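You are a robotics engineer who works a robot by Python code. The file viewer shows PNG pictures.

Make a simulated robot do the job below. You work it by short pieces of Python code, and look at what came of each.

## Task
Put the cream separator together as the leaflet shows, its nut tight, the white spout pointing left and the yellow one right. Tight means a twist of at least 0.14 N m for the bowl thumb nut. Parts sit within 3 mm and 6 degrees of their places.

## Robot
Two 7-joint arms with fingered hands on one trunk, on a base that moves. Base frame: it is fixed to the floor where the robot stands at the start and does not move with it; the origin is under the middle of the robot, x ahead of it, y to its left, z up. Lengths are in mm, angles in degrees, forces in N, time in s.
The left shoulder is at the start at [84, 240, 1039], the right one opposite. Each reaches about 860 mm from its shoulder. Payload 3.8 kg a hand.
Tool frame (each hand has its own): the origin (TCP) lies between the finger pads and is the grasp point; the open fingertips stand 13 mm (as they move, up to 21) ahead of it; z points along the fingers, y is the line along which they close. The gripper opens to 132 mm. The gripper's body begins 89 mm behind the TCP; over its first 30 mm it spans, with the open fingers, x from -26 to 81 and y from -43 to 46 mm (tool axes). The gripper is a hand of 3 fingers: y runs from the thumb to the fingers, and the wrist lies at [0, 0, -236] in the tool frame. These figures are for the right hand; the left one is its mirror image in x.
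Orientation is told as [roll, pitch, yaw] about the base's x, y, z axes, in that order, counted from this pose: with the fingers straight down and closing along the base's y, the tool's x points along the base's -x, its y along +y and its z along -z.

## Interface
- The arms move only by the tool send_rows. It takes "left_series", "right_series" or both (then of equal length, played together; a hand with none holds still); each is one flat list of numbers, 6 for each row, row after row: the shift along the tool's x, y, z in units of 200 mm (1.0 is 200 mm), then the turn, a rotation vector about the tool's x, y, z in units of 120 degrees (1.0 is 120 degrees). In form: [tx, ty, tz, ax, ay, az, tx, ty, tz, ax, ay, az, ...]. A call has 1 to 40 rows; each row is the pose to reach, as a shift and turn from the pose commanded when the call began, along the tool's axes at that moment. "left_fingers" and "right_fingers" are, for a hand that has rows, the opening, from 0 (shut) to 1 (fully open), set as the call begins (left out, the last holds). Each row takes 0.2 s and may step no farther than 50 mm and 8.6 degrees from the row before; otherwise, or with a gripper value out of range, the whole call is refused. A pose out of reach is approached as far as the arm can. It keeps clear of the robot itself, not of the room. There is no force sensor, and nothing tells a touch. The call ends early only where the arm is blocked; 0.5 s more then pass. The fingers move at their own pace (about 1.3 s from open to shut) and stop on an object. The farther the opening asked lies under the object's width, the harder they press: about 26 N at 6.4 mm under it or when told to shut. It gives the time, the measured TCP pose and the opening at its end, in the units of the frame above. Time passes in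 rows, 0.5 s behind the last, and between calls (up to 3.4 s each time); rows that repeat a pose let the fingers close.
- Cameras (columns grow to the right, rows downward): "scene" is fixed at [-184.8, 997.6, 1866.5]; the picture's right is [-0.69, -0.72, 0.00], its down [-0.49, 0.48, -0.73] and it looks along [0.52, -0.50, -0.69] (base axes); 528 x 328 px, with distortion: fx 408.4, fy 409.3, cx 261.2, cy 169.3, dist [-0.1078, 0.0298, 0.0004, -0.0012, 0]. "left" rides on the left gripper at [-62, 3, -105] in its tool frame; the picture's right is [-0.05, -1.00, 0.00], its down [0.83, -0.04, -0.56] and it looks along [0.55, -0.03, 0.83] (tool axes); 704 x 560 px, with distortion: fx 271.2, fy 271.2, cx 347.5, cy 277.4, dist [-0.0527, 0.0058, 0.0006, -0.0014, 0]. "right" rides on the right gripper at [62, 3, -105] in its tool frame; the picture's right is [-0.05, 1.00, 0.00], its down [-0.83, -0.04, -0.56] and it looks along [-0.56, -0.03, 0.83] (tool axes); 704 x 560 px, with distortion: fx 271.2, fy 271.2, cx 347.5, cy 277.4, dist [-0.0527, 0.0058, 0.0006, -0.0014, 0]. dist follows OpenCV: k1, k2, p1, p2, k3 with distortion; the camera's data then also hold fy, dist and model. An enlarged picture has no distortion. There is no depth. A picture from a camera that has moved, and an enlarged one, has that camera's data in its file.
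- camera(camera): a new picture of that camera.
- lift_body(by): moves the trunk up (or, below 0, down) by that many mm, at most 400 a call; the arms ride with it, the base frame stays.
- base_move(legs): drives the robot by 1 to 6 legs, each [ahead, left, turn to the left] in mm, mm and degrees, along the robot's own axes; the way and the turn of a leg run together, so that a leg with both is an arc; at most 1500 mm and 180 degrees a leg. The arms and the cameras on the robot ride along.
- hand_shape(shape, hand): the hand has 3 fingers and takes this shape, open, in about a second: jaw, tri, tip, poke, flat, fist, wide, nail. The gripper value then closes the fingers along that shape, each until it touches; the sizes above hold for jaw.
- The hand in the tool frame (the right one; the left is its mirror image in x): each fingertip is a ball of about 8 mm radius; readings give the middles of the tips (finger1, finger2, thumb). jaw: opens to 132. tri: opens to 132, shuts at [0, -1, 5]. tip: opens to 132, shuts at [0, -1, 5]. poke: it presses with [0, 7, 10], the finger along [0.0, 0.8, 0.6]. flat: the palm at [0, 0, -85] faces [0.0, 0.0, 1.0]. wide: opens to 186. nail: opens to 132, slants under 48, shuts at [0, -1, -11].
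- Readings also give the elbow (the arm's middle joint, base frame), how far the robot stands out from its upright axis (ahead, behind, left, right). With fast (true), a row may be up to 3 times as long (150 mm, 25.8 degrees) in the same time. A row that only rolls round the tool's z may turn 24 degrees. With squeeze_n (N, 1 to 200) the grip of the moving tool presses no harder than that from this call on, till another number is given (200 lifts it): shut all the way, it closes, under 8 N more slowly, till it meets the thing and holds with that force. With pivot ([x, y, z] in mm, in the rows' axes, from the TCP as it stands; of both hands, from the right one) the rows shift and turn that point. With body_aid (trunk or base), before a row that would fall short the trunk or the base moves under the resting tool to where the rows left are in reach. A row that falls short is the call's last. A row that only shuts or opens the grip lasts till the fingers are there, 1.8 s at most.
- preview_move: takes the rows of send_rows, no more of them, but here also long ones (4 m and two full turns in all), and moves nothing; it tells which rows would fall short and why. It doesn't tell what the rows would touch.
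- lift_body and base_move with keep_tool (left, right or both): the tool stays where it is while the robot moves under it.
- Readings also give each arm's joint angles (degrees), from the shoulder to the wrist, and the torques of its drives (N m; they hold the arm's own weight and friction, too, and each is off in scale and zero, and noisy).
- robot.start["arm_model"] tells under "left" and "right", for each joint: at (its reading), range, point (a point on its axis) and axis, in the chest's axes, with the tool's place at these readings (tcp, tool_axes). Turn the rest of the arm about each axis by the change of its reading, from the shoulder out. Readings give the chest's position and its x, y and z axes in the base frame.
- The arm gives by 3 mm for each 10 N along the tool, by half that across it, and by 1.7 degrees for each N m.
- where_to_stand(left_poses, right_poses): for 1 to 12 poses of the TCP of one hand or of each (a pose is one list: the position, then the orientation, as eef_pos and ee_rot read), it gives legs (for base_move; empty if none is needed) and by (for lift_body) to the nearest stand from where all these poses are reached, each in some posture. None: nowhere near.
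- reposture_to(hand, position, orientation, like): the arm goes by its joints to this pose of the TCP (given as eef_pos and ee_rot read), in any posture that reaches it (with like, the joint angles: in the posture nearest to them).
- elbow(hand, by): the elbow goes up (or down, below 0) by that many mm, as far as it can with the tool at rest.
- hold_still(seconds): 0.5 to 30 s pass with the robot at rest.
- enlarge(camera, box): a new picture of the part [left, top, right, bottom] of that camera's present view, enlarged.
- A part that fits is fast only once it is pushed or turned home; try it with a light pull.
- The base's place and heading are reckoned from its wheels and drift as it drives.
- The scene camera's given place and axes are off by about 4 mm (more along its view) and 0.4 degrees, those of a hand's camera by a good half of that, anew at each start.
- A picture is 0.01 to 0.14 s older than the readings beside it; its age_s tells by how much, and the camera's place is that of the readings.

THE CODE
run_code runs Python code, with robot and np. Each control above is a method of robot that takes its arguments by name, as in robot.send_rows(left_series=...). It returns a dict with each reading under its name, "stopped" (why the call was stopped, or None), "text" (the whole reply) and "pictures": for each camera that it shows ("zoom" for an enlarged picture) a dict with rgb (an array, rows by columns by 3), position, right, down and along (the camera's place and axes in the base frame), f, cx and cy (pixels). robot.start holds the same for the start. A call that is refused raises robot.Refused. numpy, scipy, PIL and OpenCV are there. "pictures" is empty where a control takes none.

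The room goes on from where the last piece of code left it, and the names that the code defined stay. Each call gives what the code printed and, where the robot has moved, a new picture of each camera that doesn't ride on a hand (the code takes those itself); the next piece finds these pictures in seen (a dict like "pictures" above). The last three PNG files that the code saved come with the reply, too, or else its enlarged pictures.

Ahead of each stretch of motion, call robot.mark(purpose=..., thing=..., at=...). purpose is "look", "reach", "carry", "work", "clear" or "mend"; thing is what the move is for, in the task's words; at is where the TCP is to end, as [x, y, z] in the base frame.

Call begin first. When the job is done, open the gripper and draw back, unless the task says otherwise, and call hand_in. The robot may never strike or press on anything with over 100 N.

Request:
begin()

```text
The code runs in /workdir/runs/start0.
clock: 0.0
left_eef_pos: [383.2, 429.0, 1048.0]
left_ee_rot: [-0.1, 0.0, -0.1]
left_gripper_width: 131.8
left_shape: jaw
left_fingertips: [[-12.4, 74.3, 5.0], [12.2, 73.7, 5.1], [0.2, -75.8, 3.9]]
left_joint angles: [59.5, 125.3, -11.9, 103.6, -54.7, 100.6, -68.7]
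left_joint torques: [4.25, 9.13, 5.73, -0.93, -0.06, 0.04, -0.14]
left_elbow: [105.9, 512.6, 1208.9]
right_eef_pos: [370.5, 32.4, 1046.8]
right_ee_rot: [0.1, 0.2, -0.2]
right_gripper_width: 131.7
right_shape: jaw
right_fingertips: [[11.5, 74.6, 4.7], [-11.2, 74.2, 5.4], [0.5, -74.9, 4.4]]
right_joint angles: [130.7, 33.4, -49.9, 99.9, 110.5, -114.3, 13.1]
right_joint torques: [14.2, 3.64, 5.98, -1.35, 0.0, 0.11, 0.04]
right_elbow: [403.7, -232.5, 1153.0]
trunk travel left (down, up): [-350.0, 132.0]
robot x, y, heading: [-0.1, -1.8, -0.0]
stands out: [470.0, 280.0, 589.0, 309.0]
chest position: [46.5, 0.1, 1049.0]
chest axes: [[0.874, 0.0, -0.4859], [0.0, 1.0, 0.0], [0.4859, 0.0, 0.874]]
at 0 s; pictures: scene
```

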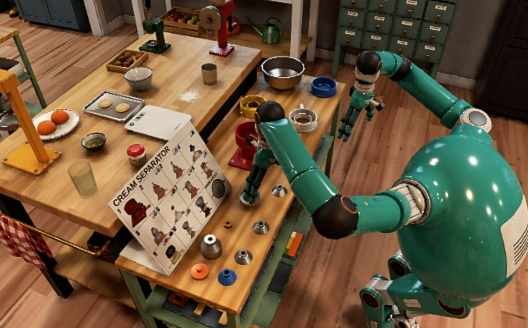

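```python
from PIL import Image
import os
print(os.getcwd())
print({k:v for k,v in robot.start.items() if k not in ('pictures','text')})
def save(p,name,scale=1):
    im=Image.fromarray(p['rgb'].astype(np.uint8))
    if scale!=1: im=im.resize((int(im.width*scale),int(im.height*scale)),Image.LANCZOS)
    im.save(name)
r=robot.enlarge(camera='scene',box=[100,115,240,280]); p=r['pictures']['zoom']; print(p['rgb'].shape, {k:v for k,v in p.items() if k!='rgb'}); save(p,'leaf.png')
L=robot.camera(camera='left')['pictures']['left']; save(L,'L.png',1.5)
R=robot.camera(camera='right')['pictures']['right']; save(R,'R.png',1.5)
print({k:v for k,v in L.items() if k!='rgb'})
```

```text
/workdir/runs/start0
{'stopped': None, 'clock': 0.0, 'left_eef_pos': [383.2, 429.0, 1048.0], 'left_ee_rot': [-0.1, 0.0, -0.1], 'left_gripper_width': 131.8, 'left_shape': 'jaw', 'left_fingertips': [[-12.4, 74.3, 5.0], [12.2, 73.7, 5.1], [0.2, -75.8, 3.9]], 'left_joint angles': [59.5, 125.3, -11.9, 103.6, -54.7, 100.6, -68.7], 'left_joint torques': [4.25, 9.13, 5.73, -0.93, -0.06, 0.04, -0.14], 'left_elbow': [105.9, 512.6, 1208.9], 'right_eef_pos': [370.5, 32.4, 1046.8], 'right_ee_rot': [0.1, 0.2, -0.2], 'right_gripper_width': 131.7, 'right_shape': 'jaw', 'right_fingertips': [[11.5, 74.6, 4.7], [-11.2, 74.2, 5.4], [0.5, -74.9, 4.4]], 'right_joint angles': [130.7, 33.4, -49.9, 99.9, 110.5, -114.3, 13.1], 'right_joint torques': [14.2, 3.64, 5.98, -1.35, 0.0, 0.11, 0.04], 'right_elbow': [403.7, -232.5, 1153.0], 'trunk travel left (down, up)': [-350.0, 132.0], 'robot x, y, heading': [-0.1, -1.8, -0.0], 'stands out': [470.0, 280.0, 589.0, 309.0], 'chest position': [46.5, 0.1, 1049.0], 'chest axes': [[0.874, 0.0, -0.4859], [0.0, 1.0, 0.0], [0.4859, 0.0, 0.874]], 'arm_model': {'left': {'at': [59.46, 125.33, -11.94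, 103.64, -54.73, 100.61, -68.73], 'range': [[-66.0, 170.0], [-23.0, 147.0], [-147.0, 147.0], [2.0, 144.0], [-164.0, 164.0], [-115.0, 115.0], [-172.0, 172.0]], 'point': [[20.0, 173.9, 0.0], [37.6, 239.9, 9.6], [11.6, 323.2, 51.4], [-29.2, 512.9, 170.4], [35.5, 502.6, 245.6], [179.3, 430.4, 368.3], [206.1, 430.4, 320.2]], 'axis': [[0.0, -0.9553, -0.2955], [0.5081, -0.2545, 0.8228], [0.2681, -0.8611, -0.4319], [0.6957, 0.4832, -0.5315], [-0.7109, 0.3566, -0.6062], [0.3173, 0.9318, 0.1761], [-0.486, 0.0004, 0.8739]], 'slides': [False, False, False, False, False, False, False], 'tcp': [294.2, 430.3, 161.8], 'tool_axes': [[-0.8739, 0.0001, -0.486], [0.0003, 1.0, -0.0003], [0.486, -0.0004, -0.8739]]}, 'right': {'at': [130.73, 33.43, -49.88, 99.93, 110.46, -114.29, 13.14], 'range': [[-66.0, 170.0], [-23.0, 147.0], [-147.0, 147.0], [2.0, 144.0], [-164.0, 164.0], [-115.0, 115.0], [-172.0, 172.0]], 'point': [[20.0, -173.9, 0.0], [35.5, -233.0, 32.2], [105.8, -240.9, 98.1], [262.4, -233.2, 263.1], [246.1, -146.5, 309.7], [169.2, 33.2, 362.2], [195.9, 33.2, 314.1]], 'axis': [[0.0, -0.9553, 0.2955], [0.6525, -0.2239, -0.7239], [0.7275, -0.0821, 0.6812], [-0.6356, -0.4545, 0.6241], [-0.3799, 0.8878, 0.2596], [0.8518, 0.2264, 0.4724], [0.485, 0.0, -0.8745]], 'slides': [False, False, False, False, False, False, False], 'tcp': [283.8, 33.2, 155.5], 'tool_axes': [[-0.8745, 0.0009, -0.485], [0.0008, 1.0, 0.0005], [0.485, 0.0, -0.8745]]}}}
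(328, 528, 3) {'position': array([-184.8,  997.6, 1866.5]), 'right': array([-0.6938, -0.7202,  0.    ]), 'down': array([-0.4941,  0.4761, -0.7274]), 'along': array([ 0.5239, -0.5047, -0.6862]), 'f': 797.2, 'cx': 445.6, 'cy': 107.7, 'age_s': 0.117}
{'position': array([ 444.7,  435.2, 1152.2]), 'right': array([ 5.160e-02, -9.987e-01, -2.000e-04]), 'down': array([-0.8301, -0.043 ,  0.5558]), 'along': array([-0.5552, -0.0284, -0.8312]), 'f': 271.2, 'cx': 347.5, 'cy': 277.4, 'fy': 271.2, 'dist': array([-0.0527,  0.0058,  0.0006, -0.0014,  0.    ]), 'model': 'radial', 'age_s': 0.112}
at 0 s; pictures: leaf.png, L.png, R.png
```

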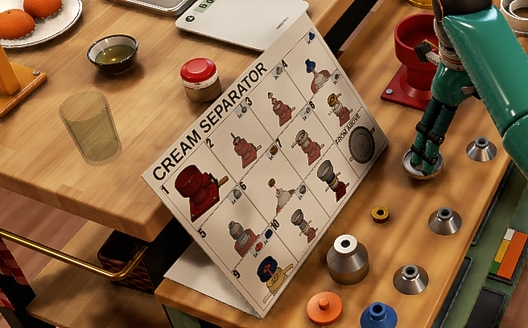

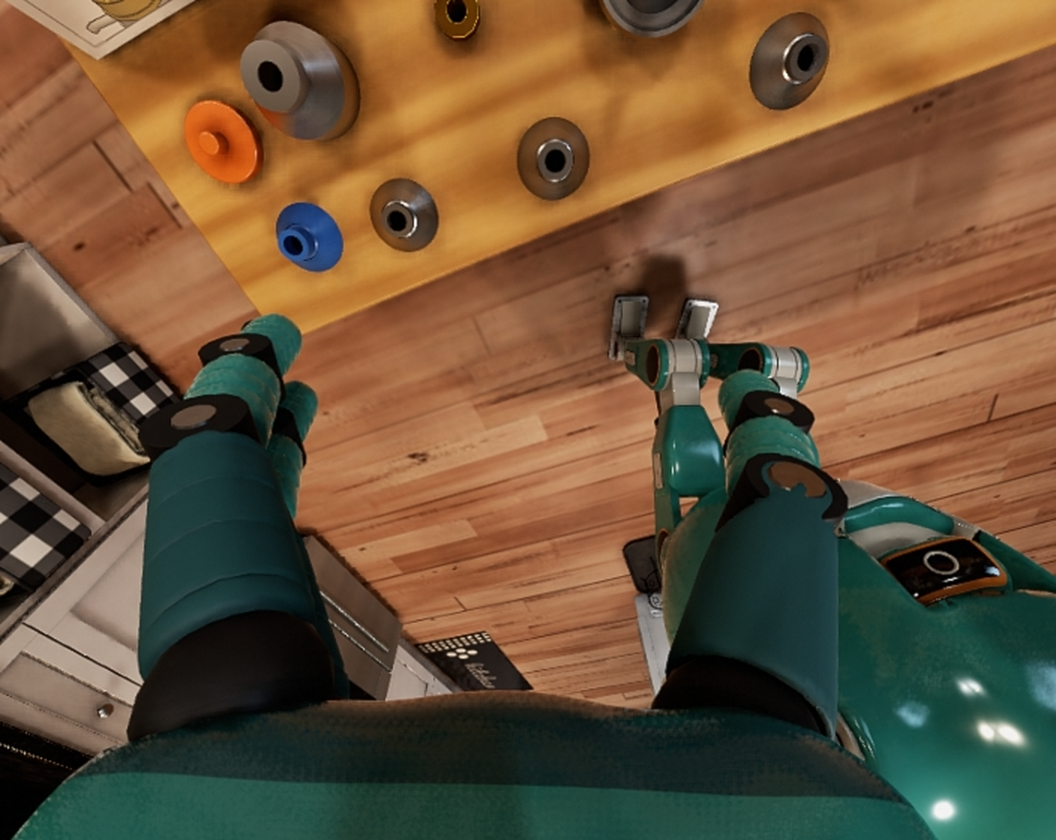

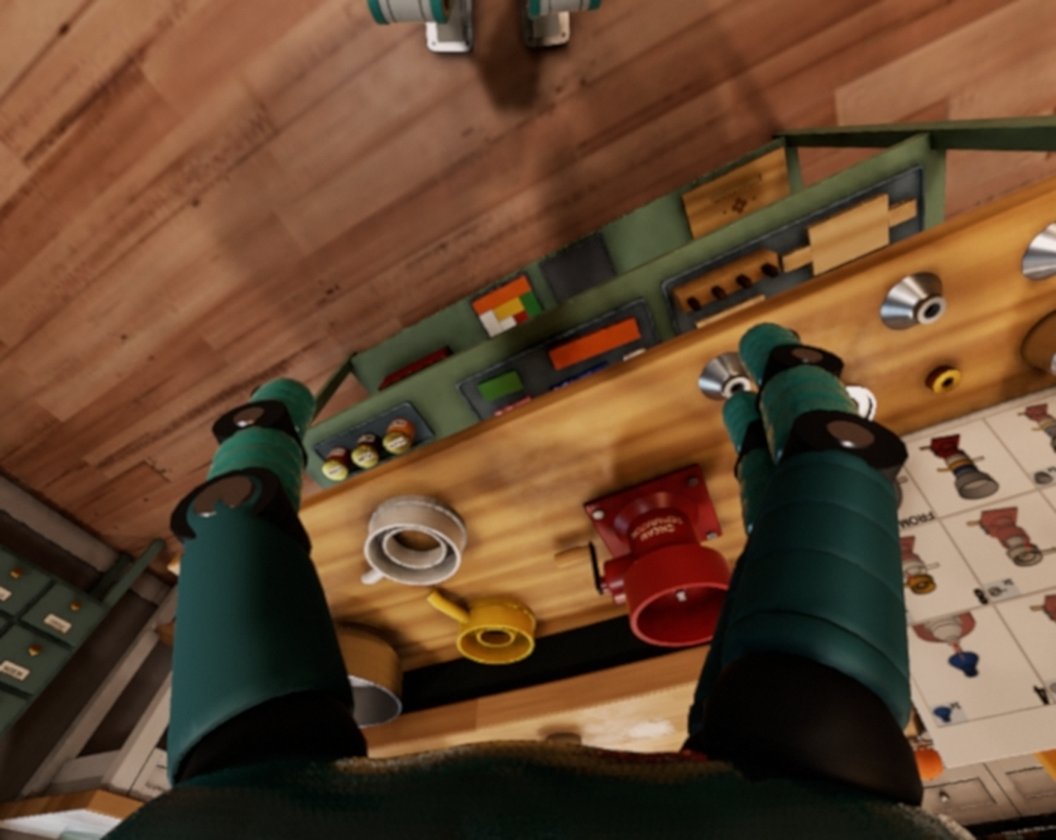

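```python
import cv2
def zoom(cam,box):
    return robot.enlarge(camera=cam,box=box)['pictures']['zoom']
S0=robot.start['pictures']['scene']
def proj(p,P):
    P=np.atleast_2d(np.array(P,float))-p['position']
    x=P@p['right']/(P@p['along']); y=P@p['down']/(P@p['along'])
    if 'dist' in p and p['dist'] is not None:
        k1,k2,p1,p2,k3=p['dist']; r2=x*x+y*y; f=1+k1*r2+k2*r2**2+k3*r2**3
        x,y=x*f+2*p1*x*y+p2*(r2+2*x*x), y*f+p1*(r2+2*y*y)+2*p2*x*y
    return np.c_[p['cx']+p['f']*x, p['cy']+p.get('fy',p['f'])*y]
def ray(p,uv):
    uv=np.atleast_2d(np.array(uv,float))
    x=(uv[:,0]-p['cx'])/p['f']; y=(uv[:,1]-p['cy'])/p.get('fy',p['f'])
    if 'dist' in p and p['dist'] is not None:
        k1,k2,p1,p2,k3=p['dist']; xd,yd=x.copy(),y.copy()
        for i in range(50):
            r2=x*x+y*y; f=1+k1*r2+k2*r2**2+k3*r2**3
            x,y=(xd-2*p1*x*y-p2*(r2+2*x*x))/f,(yd-p1*(r2+2*y*y)-2*p2*x*y)/f
    d=x[:,None]*p['right']+y[:,None]*p['down']+p['along']
    return d/np.linalg.norm(d,axis=1)[:,None]
def onz(p,uv,z):
    d=ray(p,uv); t=(z-p['position'][2])/d[:,2]
    return p['position']+d*t[:,None]
def tri(obs):
    A=np.zeros((3,3)); b=np.zeros(3)
    for p,uv in obs:
        d=ray(p,uv)[0]; M=np.eye(3)-np.outer(d,d); A+=M; b+=M@p['position']
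    X=np.linalg.solve(A,b)
    return X,[round(float(np.linalg.norm(np.cross(X-p['position'],ray(p,uv)[0]))),1) for p,uv in obs]
# mosaic of scene at 6x
def mosaic(cam,box,tw=88,th=54):
    zs=[]
    for y in range(box[1],box[3],th-4):
        for x in range(box[0],box[2],tw-4):
            zs.append(zoom(cam,[x,y,x+tw,y+th]))
    return zs
zs=mosaic('scene',[100,110,250,290])
print([(round(z['f']),round(z['cx'],1),round(z['cy'],1)) for z in zs])
def stitch(zs):
    f=zs[0]['f']
    x0=min(-z['cx']*f/z['f'] for z in zs); y0=min(-z['cy']*f/z['f'] for z in zs)
    x1=max((z['rgb'].shape[1]-z['cx'])*f/z['f'] for z in zs); y1=max((z['rgb'].shape[0]-z['cy'])*f/z['f'] for z in zs)
    W,H=int(x1-x0),int(y1-y0); out=np.zeros((H,W,3),np.uint8)
    for z in zs:
        s=f/z['f']; M=np.array([[s,0,-z['cx']*s-x0],[0,s,-z['cy']*s-y0]])
        w=cv2.warpAffine(z['rgb'],M,(W,H),flags=cv2.INTER_CUBIC); m=cv2.warpAffine(np.ones(z['rgb'].shape[:2],np.uint8)*255,M,(W,H))
        m=cv2.erode(m,np.ones((3,3)))>250
        out[m]=w[m]
    q={k:zs[0][k] for k in ('position','right','down','along')}; q.update(rgb=out,f=f,cx=-x0,cy=-y0)
    return q
LF=stitch(zs); save(LF,'leaf.png'); print(LF['rgb'].shape)
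```

```text
[(2379, 955.8, 355.2), (2438, 463.2, 357.6), (2386, 957.0, 59.3), (2441, 463.1, 58.2), (2368, 953.7, -233.6), (2429, 462.9, -240.2), (2344, 951.0, -523.8), (2407, 462.4, -536.3)]
(1219, 1030, 3)
at 0 s; pictures: leaf.png
```

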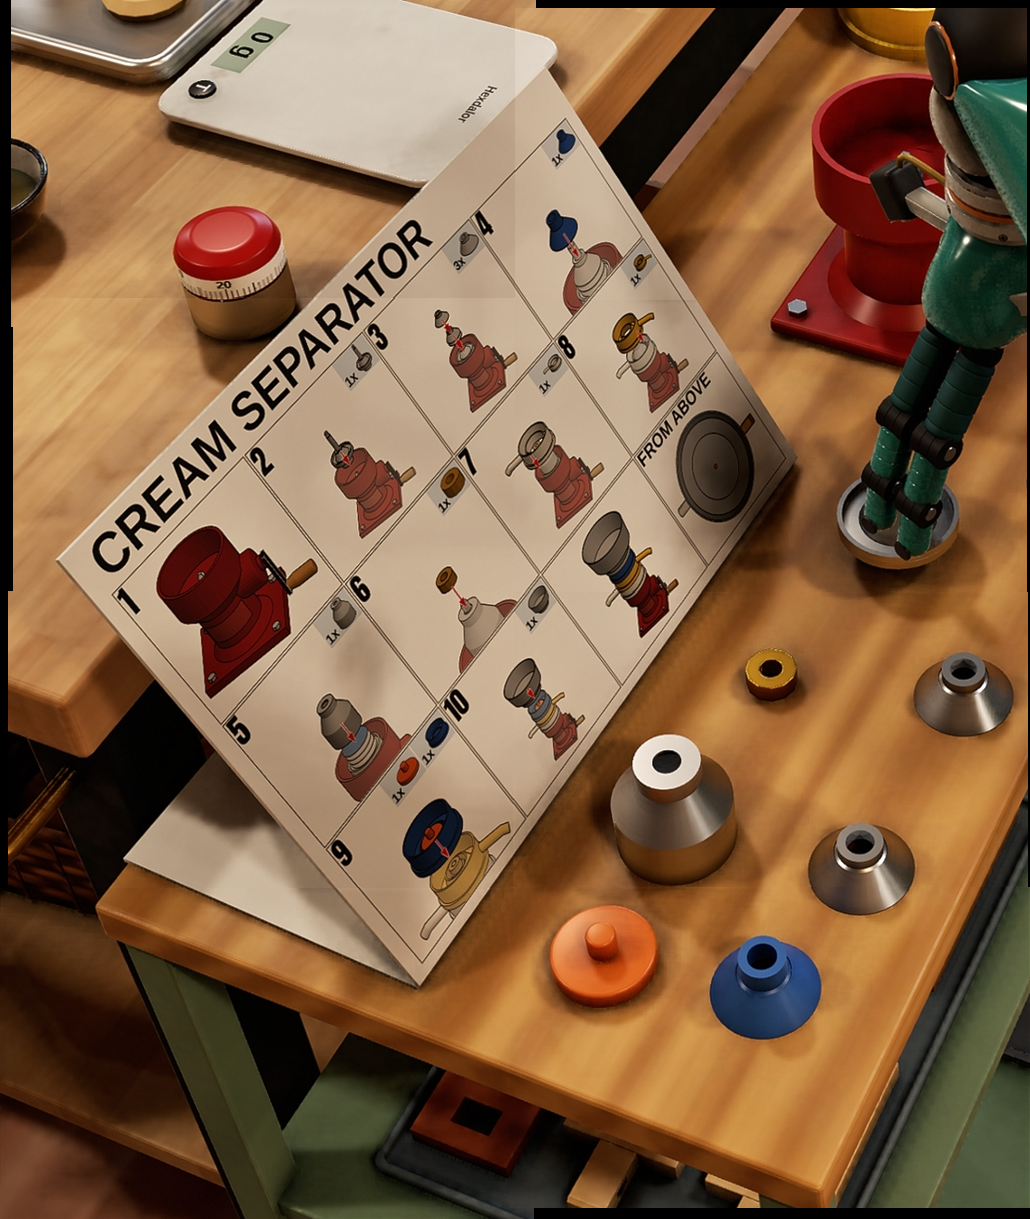

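```python
src=np.float32([[57,560],[547,70],[797,462],[419,985]])
W,H=1900,1350
M=cv2.getPerspectiveTransform(src,np.float32([[0,0],[W,0],[W,H],[0,H]]))
rect=cv2.warpPerspective(LF['rgb'],M,(W,H),flags=cv2.INTER_CUBIC)
Image.fromarray(rect).save('rect.png')
zs=mosaic('scene',[215,45,370,215]); RS=stitch(zs); save(RS,'rs.png')
```

```text
at 0 s; pictures: rect.png, rs.png
```

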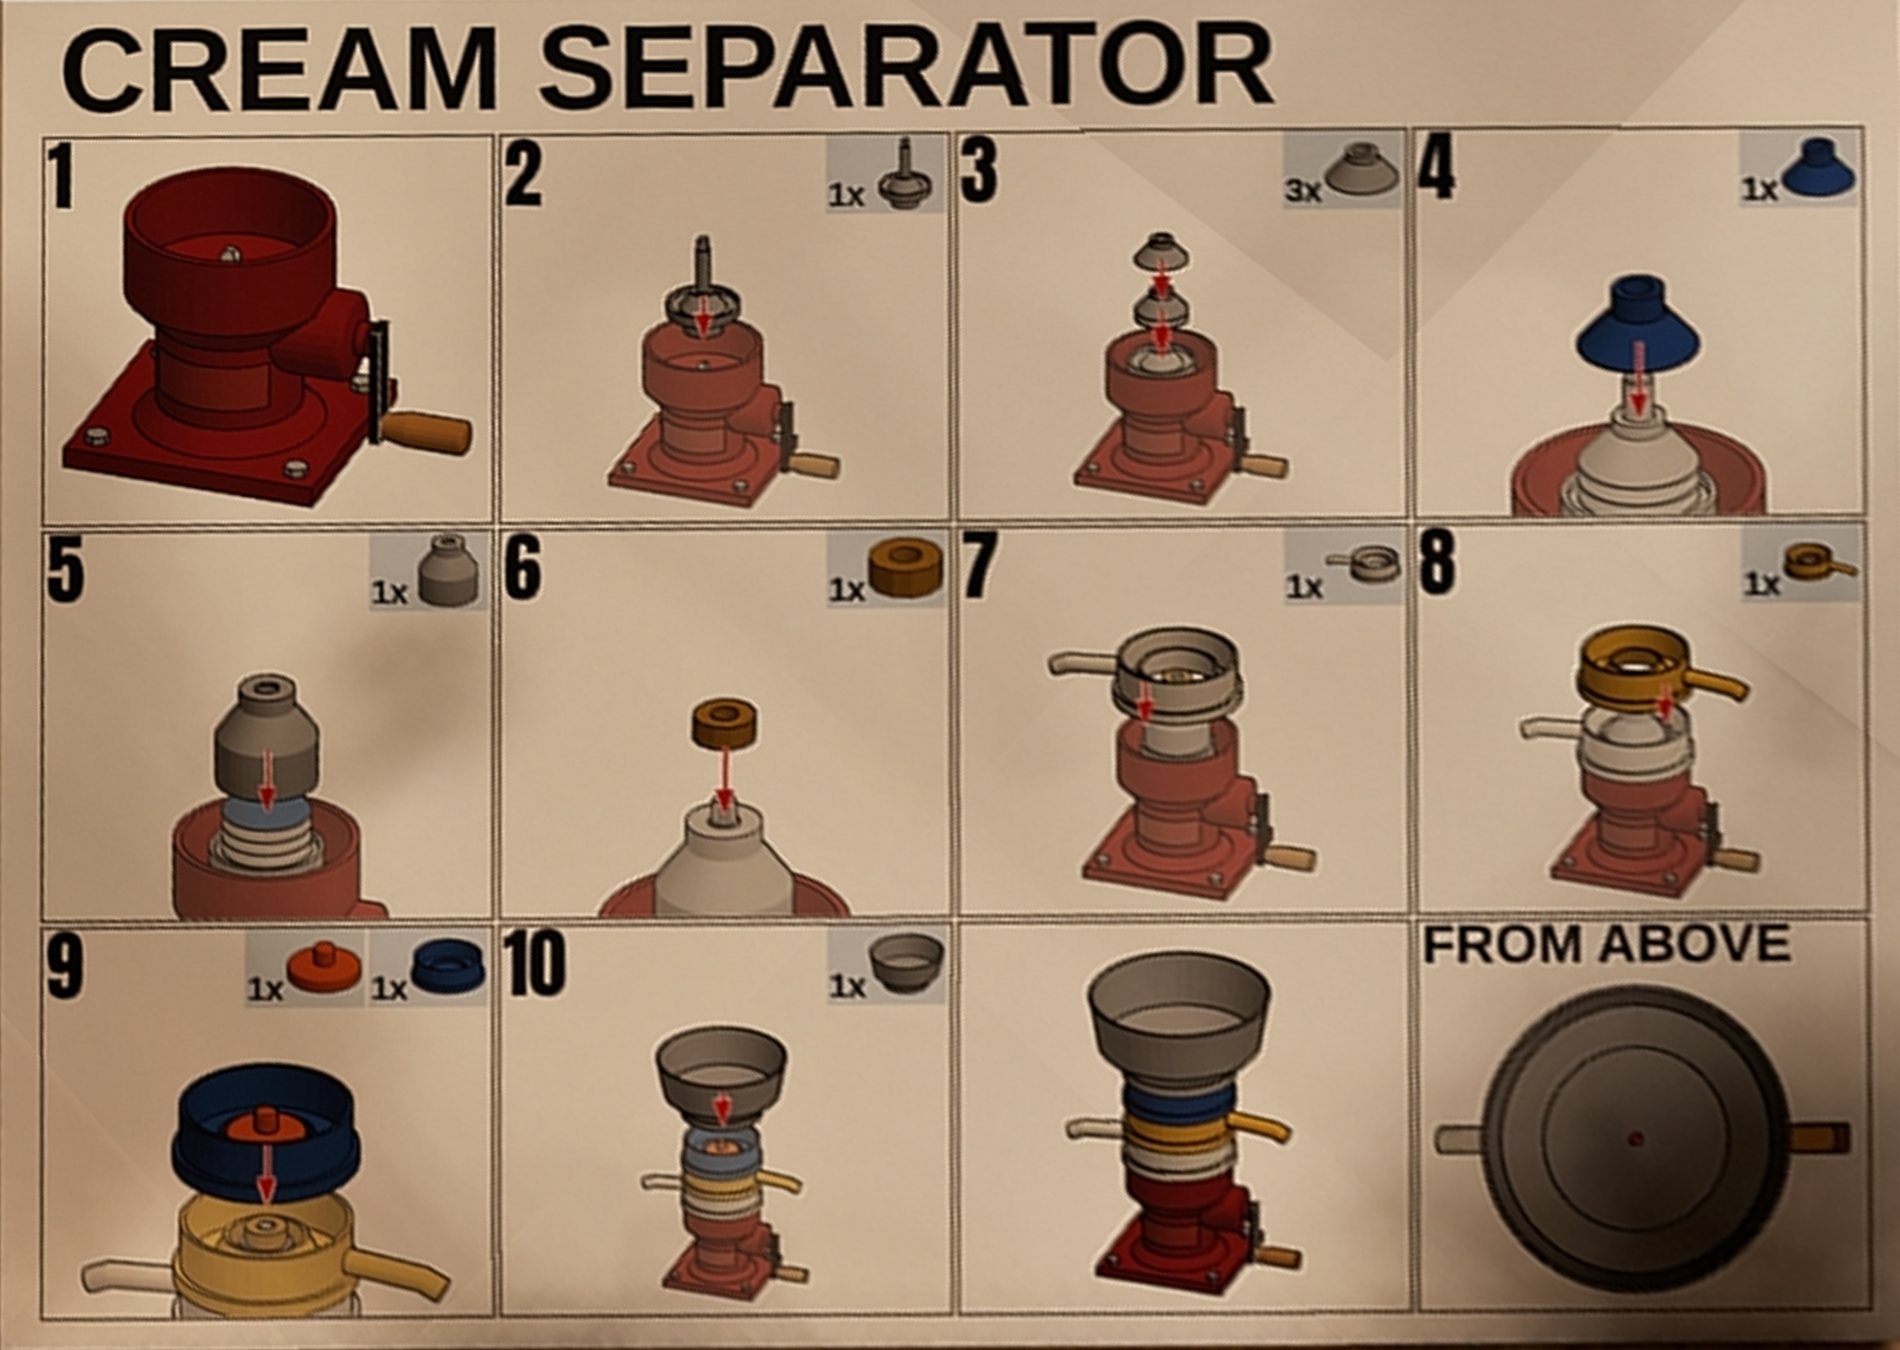

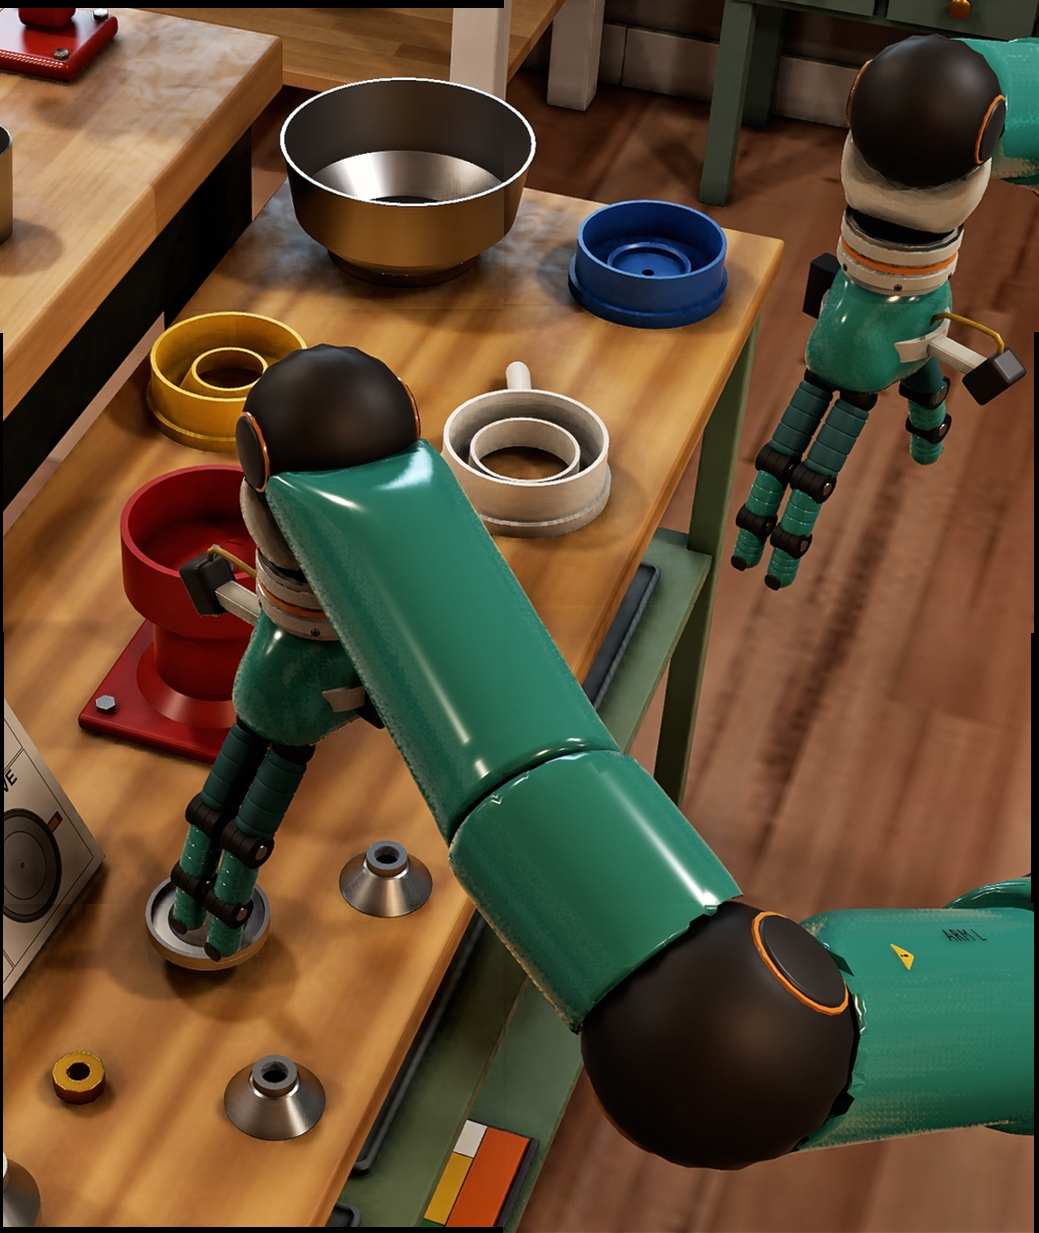

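```python
zs=mosaic('left',[100,0,580,200],tw=176,th=140); LZ=stitch(zs); save(LZ,'lz.png'); print(LZ['rgb'].shape,LZ['f'],LZ['cx'],LZ['cy'])
zs=mosaic('right',[200,220,530,490],tw=176,th=140); RZ=stitch(zs); save(RZ,'rz.png'); print(RZ['rgb'].shape,RZ['f'],RZ['cx'],RZ['cy'])
```

```text
(1062, 1988, 3) 927.3 938.5 1057.007341576507
(1154, 1463, 3) 1067.5 613.7574850299401 237.84955284161936
at 0 s; pictures: lz.png, rz.png
```

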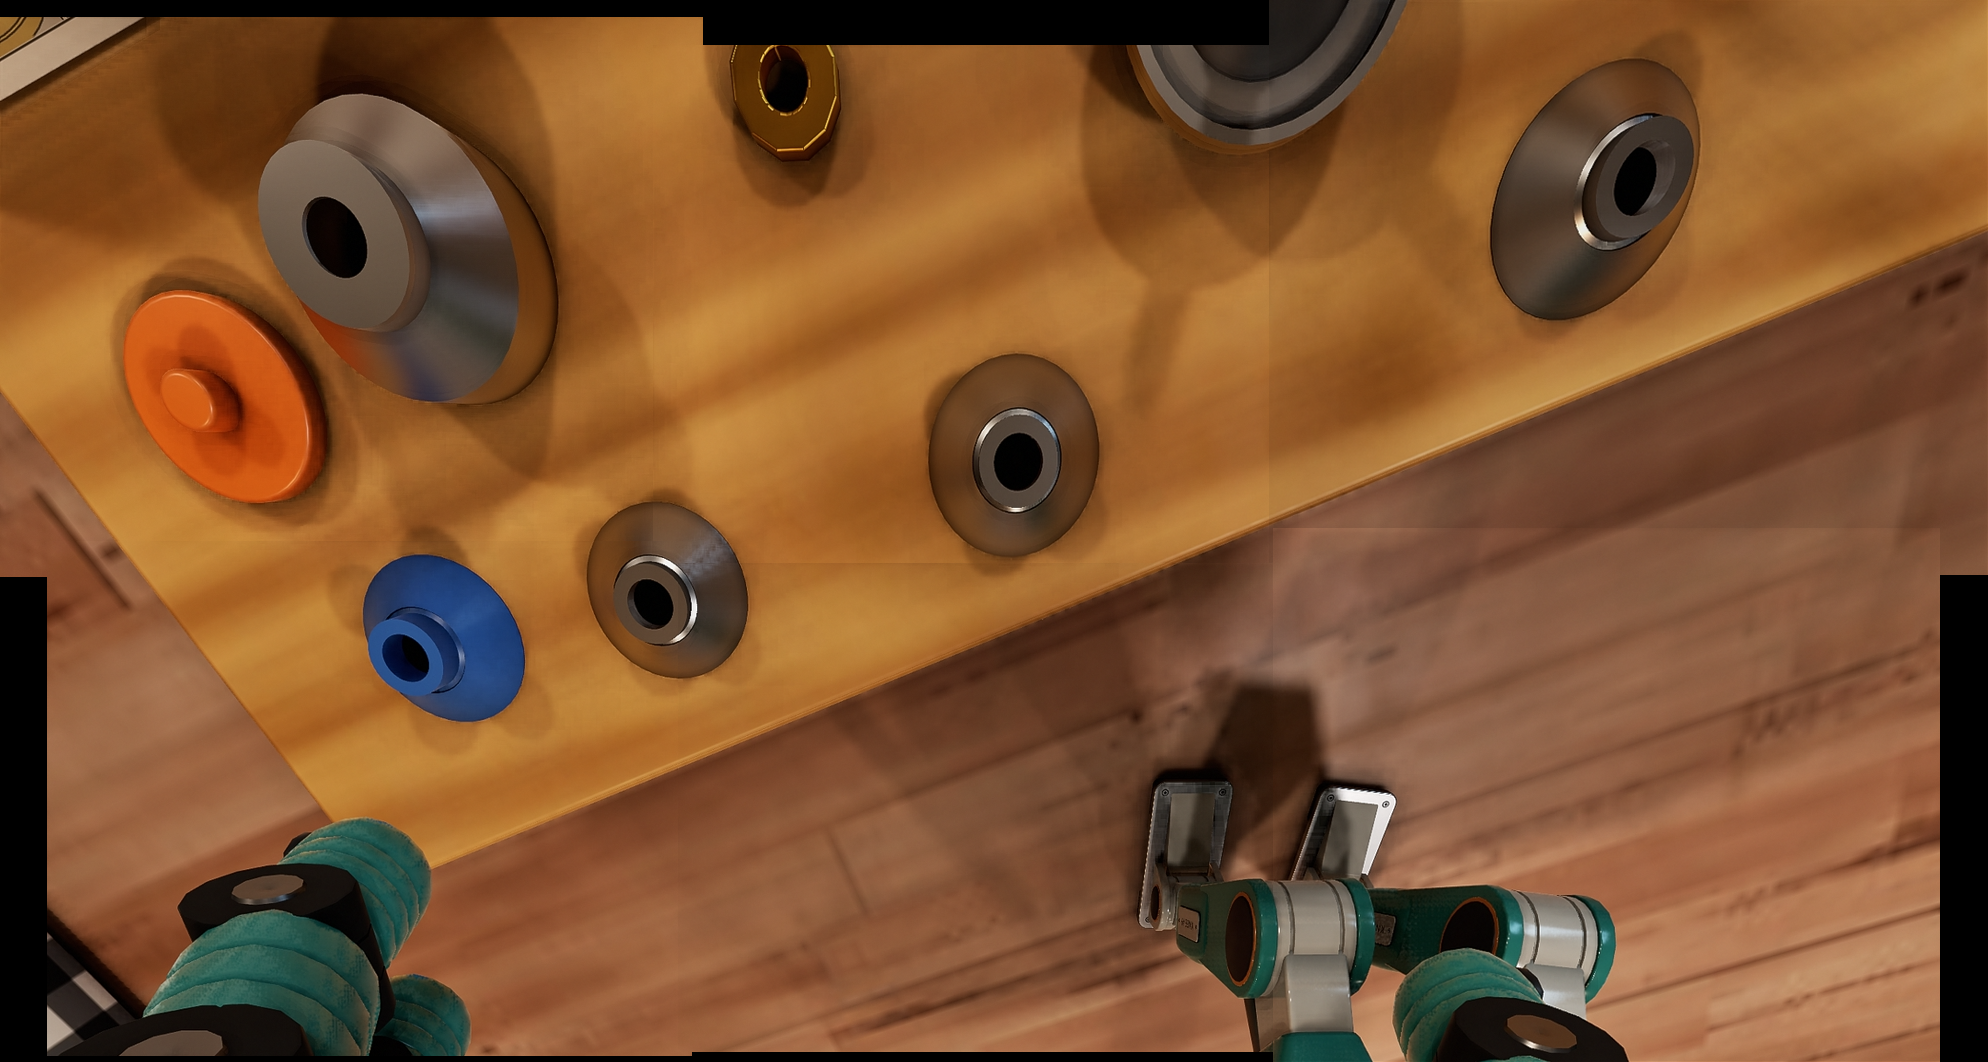

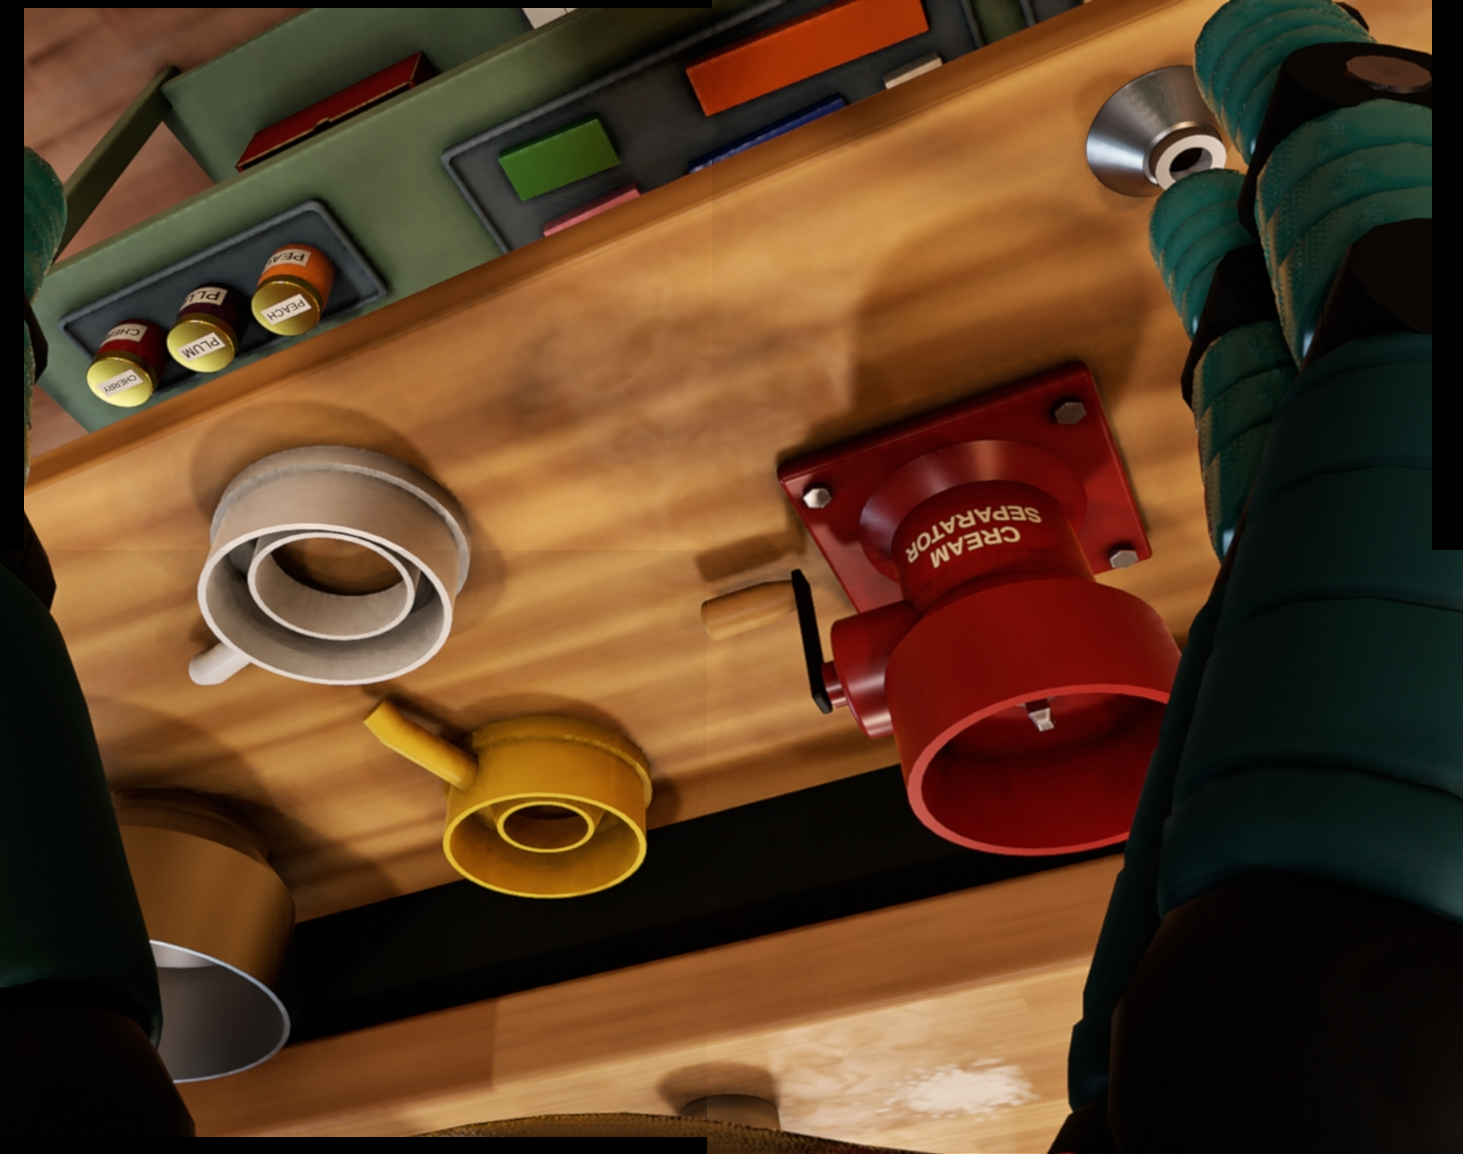

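```python
np.set_printoptions(precision=1,suppress=True,linewidth=160)
T={
'discA':[(RS,(385,857)),(LZ,(1645,178)),(RZ,(1190,158))],
'discA_LR':[(LZ,(1645,178)),(RZ,(1190,158))],
'discB':[(RS,(274,1075)),(LZ,(1018,461))],
'discC':[(LF,(860,845)),(LZ,(650,604))],
'blue':[(LF,(762,955)),(LZ,(407,656))],
'hood':[(LF,(667,761)),(LZ,(335,237))],
'nut':[(LF,(771,668)),(LZ,(784,80))],
'float':[(LF,(601,935)),(LZ,(188,399))],
'white':[(RS,(526,440)),(RZ,(326,600))],
'yellow':[(RS,(228,362)),(RZ,(545,843))],
'bolt':[(RS,(105,703)),(RZ,(1124,559))],
'corner':[(LF,(828,1190)),(LZ,(375,890))],
}
for k,o in T.items(): print(k,*tri(o))
```

```text
discA [513.4 238.9 805.2] [4.5, 4.5, 1.1]
discA_LR [515.7 241.4 801.5] [1.1, 1.1]
discB [436.9 406.9 809.9] [4.4, 4.4]
discC [390.5 526.5 810.1] [3.9, 3.9]
blue [371.7 609.2 816.5] [3.2, 3.2]
hood [475.4 582.2 854.4] [2.3, 2.3]
nut [518.4 478.4 804.6] [3.0, 3.0]
float [440.4 658.5 811.7] [2.6, 2.6]
white [ 715.4 -118.8  832.3] [0.6, 0.6]
yellow [941.9 -37.  828.7] [0.8, 0.8]
bolt [740.2 263.  803. ] [1.2, 1.2]
corner [268.4 661.6 785.4] [6.1, 6.1]
at 0 s; pictures: none, as the robot has not moved
```

```python
uv=proj(R,RZ['position']+ray(RZ,(1040,715))[0]*400)[0]; print(uv)
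z=zoom('right',[uv[0]-40,uv[1]-35,uv[0]+40,uv[1]+35]); save(z,'a.png',1.5); Zsp=z
z=zoom('right',[510,215,630,315]); save(z,'b.png',1.5)
cr=rect[120:330,800:960]; cr2=rect[200:400,620:800]; cr3=rect[180:330,130:330]
ims=[Image.fromarray(c).resize((c.shape[1]*3,c.shape[0]*3),Image.LANCZOS) for c in (cr,cr2,cr3)]
o=Image.new('RGB',(sum(i.width for i in ims),max(i.height for i in ims)));x=0
for i in ims: o.paste(i,(x,0)); x+=i.width
o.save('c.png')
```

```text
[453.6 396.4]
at 0 s; pictures: a.png, b.png, c.png
```

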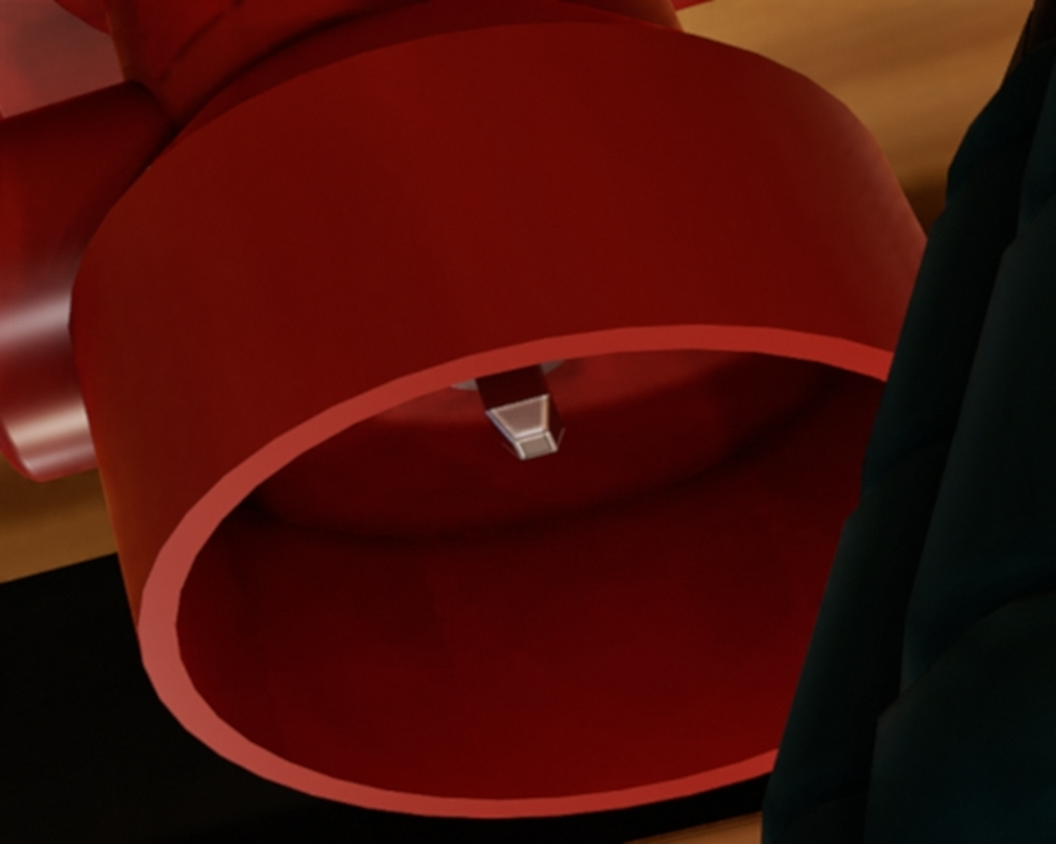

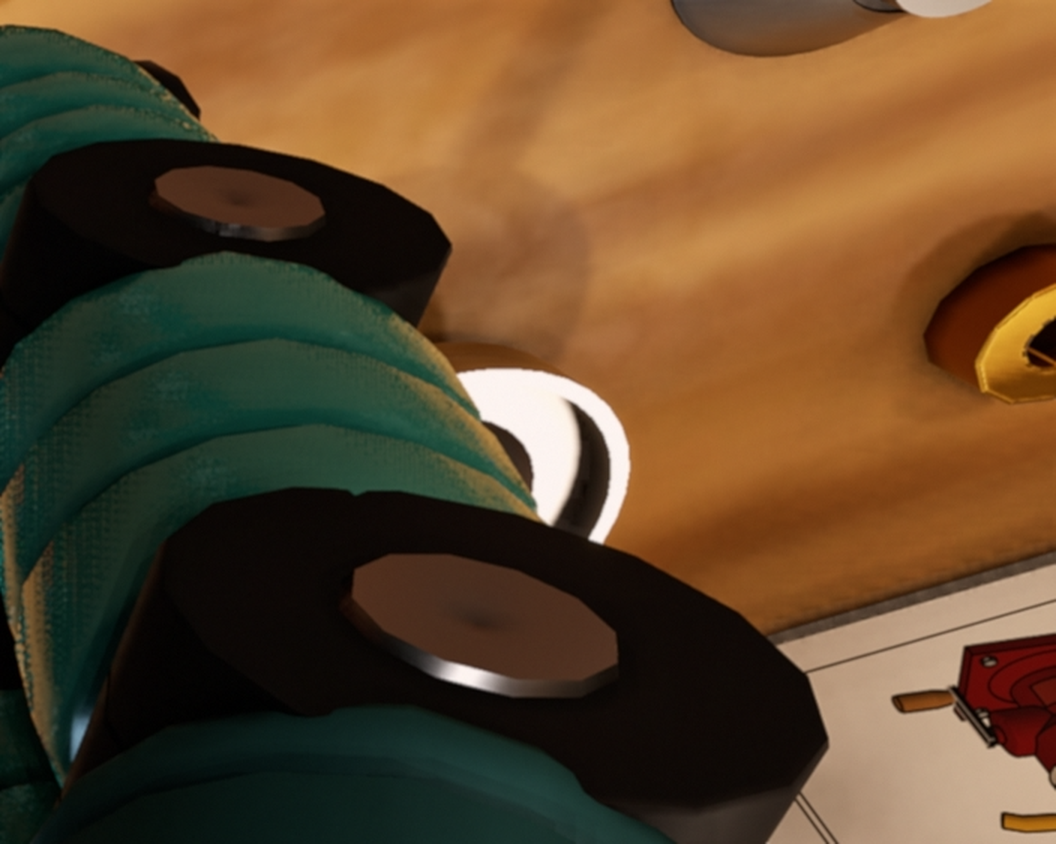

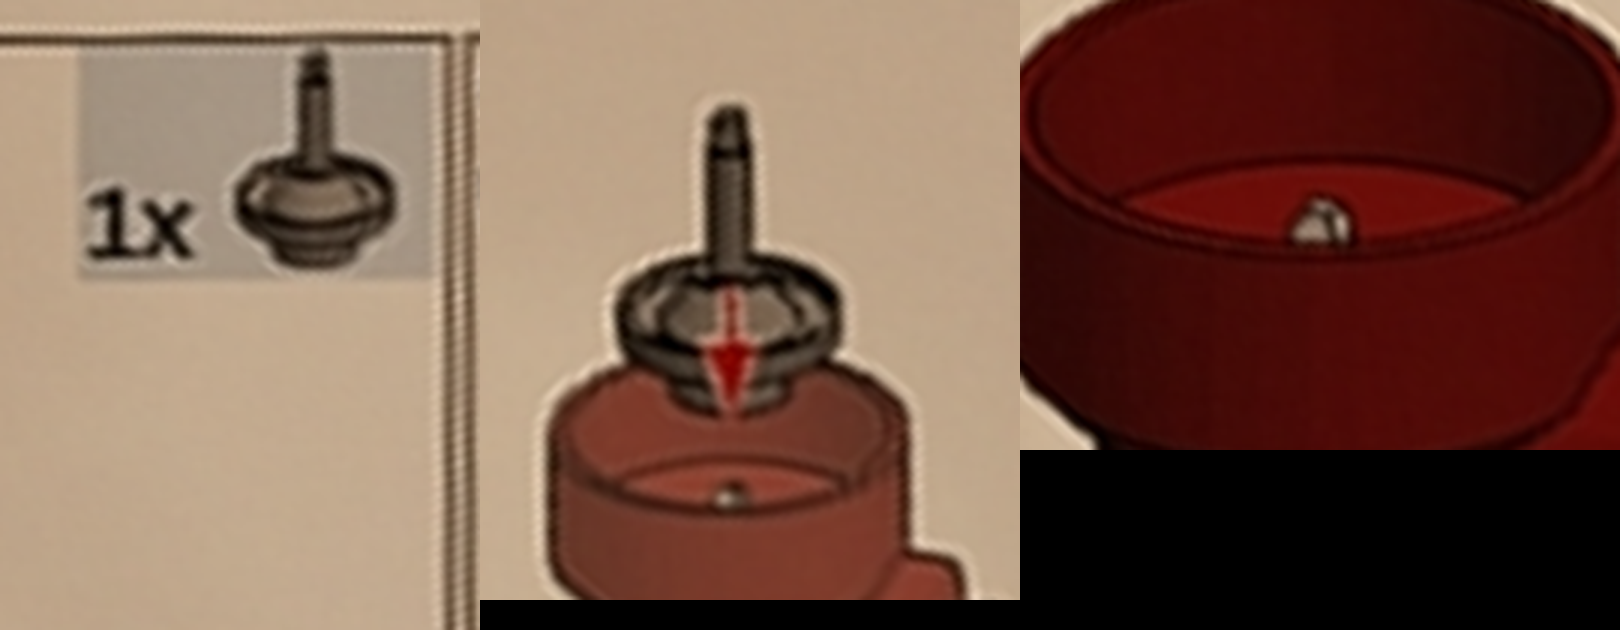

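```python
from scipy.optimize import least_squares
from scipy.ndimage import map_coordinates, gaussian_filter
from scipy.spatial.transform import Rotation as Rot
def circ(c,r,n=120,a0=0,a1=360):
    a=np.radians(np.linspace(a0,a1,n,endpoint=False)); return np.c_[c[0]+r*np.cos(a),c[1]+r*np.sin(a),np.full(n,c[2])]
def fitpts(p,uvs,z):
    P=onz(p,uvs,z); A=np.c_[2*P[:,0],2*P[:,1],np.ones(len(P))]; b=P[:,0]**2+P[:,1]**2
    s=np.linalg.lstsq(A,b,rcond=None)[0]; r=np.sqrt(s[2]+s[0]**2+s[1]**2)
    return np.array([s[0],s[1],z]),r,np.std(np.hypot(P[:,0]-s[0],P[:,1]-s[1]))
def fitmulti(obs,x0):
    def res(x):
        o=[]
        for p,uvs in obs:
            P=onz(p,uvs,x[2]); o+=list(np.hypot(P[:,0]-x[0],P[:,1]-x[1])-x[3])
        return np.array(o)
    s=least_squares(res,x0); return s.x,np.std(s.fun)
e=onz(LZ,[(440,865),(1988,232)],782); print(e, np.degrees(np.arctan2(*(e[0]-e[1])[[1,0]]))-90)
e=onz(RZ,[(30,492),(1175,0)],782); print(e, np.degrees(np.arctan2(*(e[1]-e[0])[[1,0]]))-90)
b=onz(RZ,[(817,497),(1070,411),(1124,559)],800); print(b,np.degrees(np.arctan2(*(b[1]-b[0])[[1,0]]))-90,np.degrees(np.arctan2(*(b[2]-b[1])[[1,0]])),(b[0]+b[2])/2)
Zs=dict(Zsp); 
rimR=np.array([(138,625),(200,490),(400,385),(560,336),(700,324),(885,352),(775,772),(500,818),(300,785),(185,715)])/1.5
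rimS=[(121,525),(135,492),(170,471),(215,465),(130,556),(160,578)]
print('rim',fitmulti([(Zsp,rimR),(RS,rimS)],[700,180,920,60]))
for z in (910,920,930): print(fitpts(Zsp,rimR,z))
print('white',fitmulti([(RZ,[(198,598),(240,537),(320,522),(420,560),(454,620),(420,670),(345,685),(240,655)]),(RS,[(443,440),(526,390),(609,440),(526,490),(465,405),(590,472)])],[715,-118,830,55]))
print('yellow',fitmulti([(RZ,[(443,843),(480,801),(545,793),(620,810),(648,848),(620,887),(552,898),(470,878)]),(RS,[(150,362),(175,326),(228,312),(285,328),(175,395)])],[940,-37,830,55]))
for z in (820,830): print('chamber',fitpts(RS,[(577,243),(652,199),(727,245),(652,290),(600,211),(705,277)],z))
for z in (860,880): print('tank',fitpts(RS,[(280,143),(408,78),(536,143),(408,205),(320,96),(500,188)],z))
print('tank',fitmulti([(RZ,[(150,940),(230,965),(290,1025),(260,1065),(180,1082)]),(RS,[(280,143),(408,78),(536,143),(408,205),(320,96),(500,188)])],[940,-250,860,90]))
print('base',fitmulti([(LZ,[(1138,48),(1175,115),(1245,144),(1330,105),(1395,20)]),(RS,[(146,915),(165,883),(270,912),(208,958),(170,946),(255,940)])],[560,340,810,35]))
print('discB bottom',fitpts(LZ,[(929,465),(1018,353),(1099,448),(1012,557)],783))
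print('discB top',fitpts(LZ,[(979,463),(1018,413),(1057,459),(1017,509)],807))
print('discB hole',fitpts(LZ,[(994,462),(1018,432),(1043,460),(1018,491)],807))
```

```text
[[283.9 637.6 782. ]
 [512.2 122.4 782. ]] 23.898811368481304
[[ 688.8 -271.7  782. ]
 [ 461.9  231.3  782. ]] 24.282345709392445
[[693.5 111.7 800. ]
 [644.8 220.6 800. ]
 [745.8 265.2 800. ]] 24.11235121787361 23.853863683689482 [719.7 188.5 800. ]
rim (array([715.4, 188.2, 924.5,  59.2]), np.float64(1.5041428599732667))
(array([741.9, 197.2, 910. ]), np.float64(62.55132886588529), np.float64(0.8318679737433551))
(array([723.9, 190.5, 920. ]), np.float64(59.94502349650949), np.float64(0.7972068081694798))
(array([705.8, 183.8, 930. ]), np.float64(57.33871812713376), np.float64(0.7625456425954698))
white (array([ 714.1, -116.2,  837.1,   58.7]), np.float64(1.3309440223052316))
yellow (array([941.2, -35.9, 832.7,  59.7]), np.float64(1.4510573554695092))
chamber (array([ 835.7, -407. ,  820. ]), np.float64(64.13354664031421), np.float64(3.860965725984861))
chamber (array([ 825.9, -393.6,  830. ]), np.float64(63.5207081631003), np.float64(3.824071643557819))
tank (array([1039.4, -333. ,  860. ]), np.float64(104.69367142117171), np.float64(1.0641805504255104))
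tank (array([1015.1, -306.6,  880. ]), np.float64(102.61332027519842), np.float64(1.0430343894630374))
tank (array([1007.5, -295.5,  885.9,  103.1]), np.float64(2.359847173990166))
base (array([541.7, 357.9, 823.4,  33.3]), np.float64(3.05203508240641))
discB bottom (array([439.5, 409.8, 783. ]), np.float64(28.54060544140728), np.float64(0.11581119878367575))
discB top (array([439.4, 410.1, 807. ]), np.float64(12.438332402339649), np.float64(0.22971033332589771))
discB hole (array([439.5, 409.9, 807. ]), np.float64(7.7304488416295865), np.float64(0.06010379185192599))
at 0 s; pictures: none, as the robot has not moved
```

```python
zs=mosaic('scene',[330,100,528,328],tw=176,th=109); BZ=stitch(zs); save(BZ,'a.png')
print(onz(LZ,[(1193,783),(1360,790)],10))
AM=robot.start['arm_model']
def Rpy(rpy):
    return Rot.from_euler('xyz',rpy,degrees=True).as_matrix()@np.diag([-1.,1,-1])
def torpy(Rm): return Rot.from_matrix(Rm@np.diag([-1.,1,-1])).as_euler('xyz',degrees=True)
def fk(h,q,chest=None):
    m=AM[h]; Rm=np.eye(3); t=np.zeros(3); pts=[]
    for i in range(7):
        a=np.array(m['axis'][i]); a=a/np.linalg.norm(a); p=np.array(m['point'][i])
        pts.append(Rm@p+t)
        Ri=Rot.from_rotvec(a*np.radians(q[i]-m['at'][i])).as_matrix()
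        t=Rm@(p-Ri@p)+t; Rm=Rm@Ri
    P=Rm@np.array(m['tcp'])+t; A=Rm@np.array(m['tool_axes']).T
    if chest is None: chest=(np.array(robot.start['chest position']),np.array(robot.start['chest axes']).T)
    return chest[0]+chest[1]@P, chest[1]@A, [chest[0]+chest[1]@p for p in pts]
for h in ('left','right'):
    P,A,pts=fk(h,AM[h]['at']); print(P,torpy(A),np.array(pts))
U=np.array([np.cos(np.radians(24)),np.sin(np.radians(24)),0]); V=np.array([-U[1],U[0],0])
def uvz(u,v,z): return u*U+v*V+np.array([0,0,z])
def touv(P): return np.array([np.dot(P,U),np.dot(P,V),P[2]])
Lp=[[542,358,880,0,0,24],[373,611,815,0,0,24],[476,583,850,0,0,24],[441,660,815,0,0,24],[720,188,960,0,0,24],[720,188,1080,0,0,24]]
Rp=[[714,-116,825,0,0,60],[941,-36,825,0,0,60],[822,-388,825,0,0,60],[720,188,1060,0,0,114]]
r=robot.where_to_stand(left_poses=Lp,right_poses=Rp); print(r['text'])
```

```text
Traceback (most recent call last):
  File "code8", line 1, in <module>
    zs=mosaic('scene',[330,100,528,328],tw=176,th=109); BZ=stitch(zs); save(BZ,'a.png')
  File "code2", line 36, in mosaic
    zs.append(zoom(cam,[x,y,x+tw,y+th]))
              ~~~~^^^^^^^^^^^^^^^^^^^^^
  File "code2", line 3, in zoom
    return robot.enlarge(camera=cam,box=box)['pictures']['zoom']
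           ~~~~~~~~~~~~~^^^^^^^^^^^^^^^^^^^^
Refused: 678 is not a number from 0 to 528
at 0 s; pictures: 033_zoom.png
```

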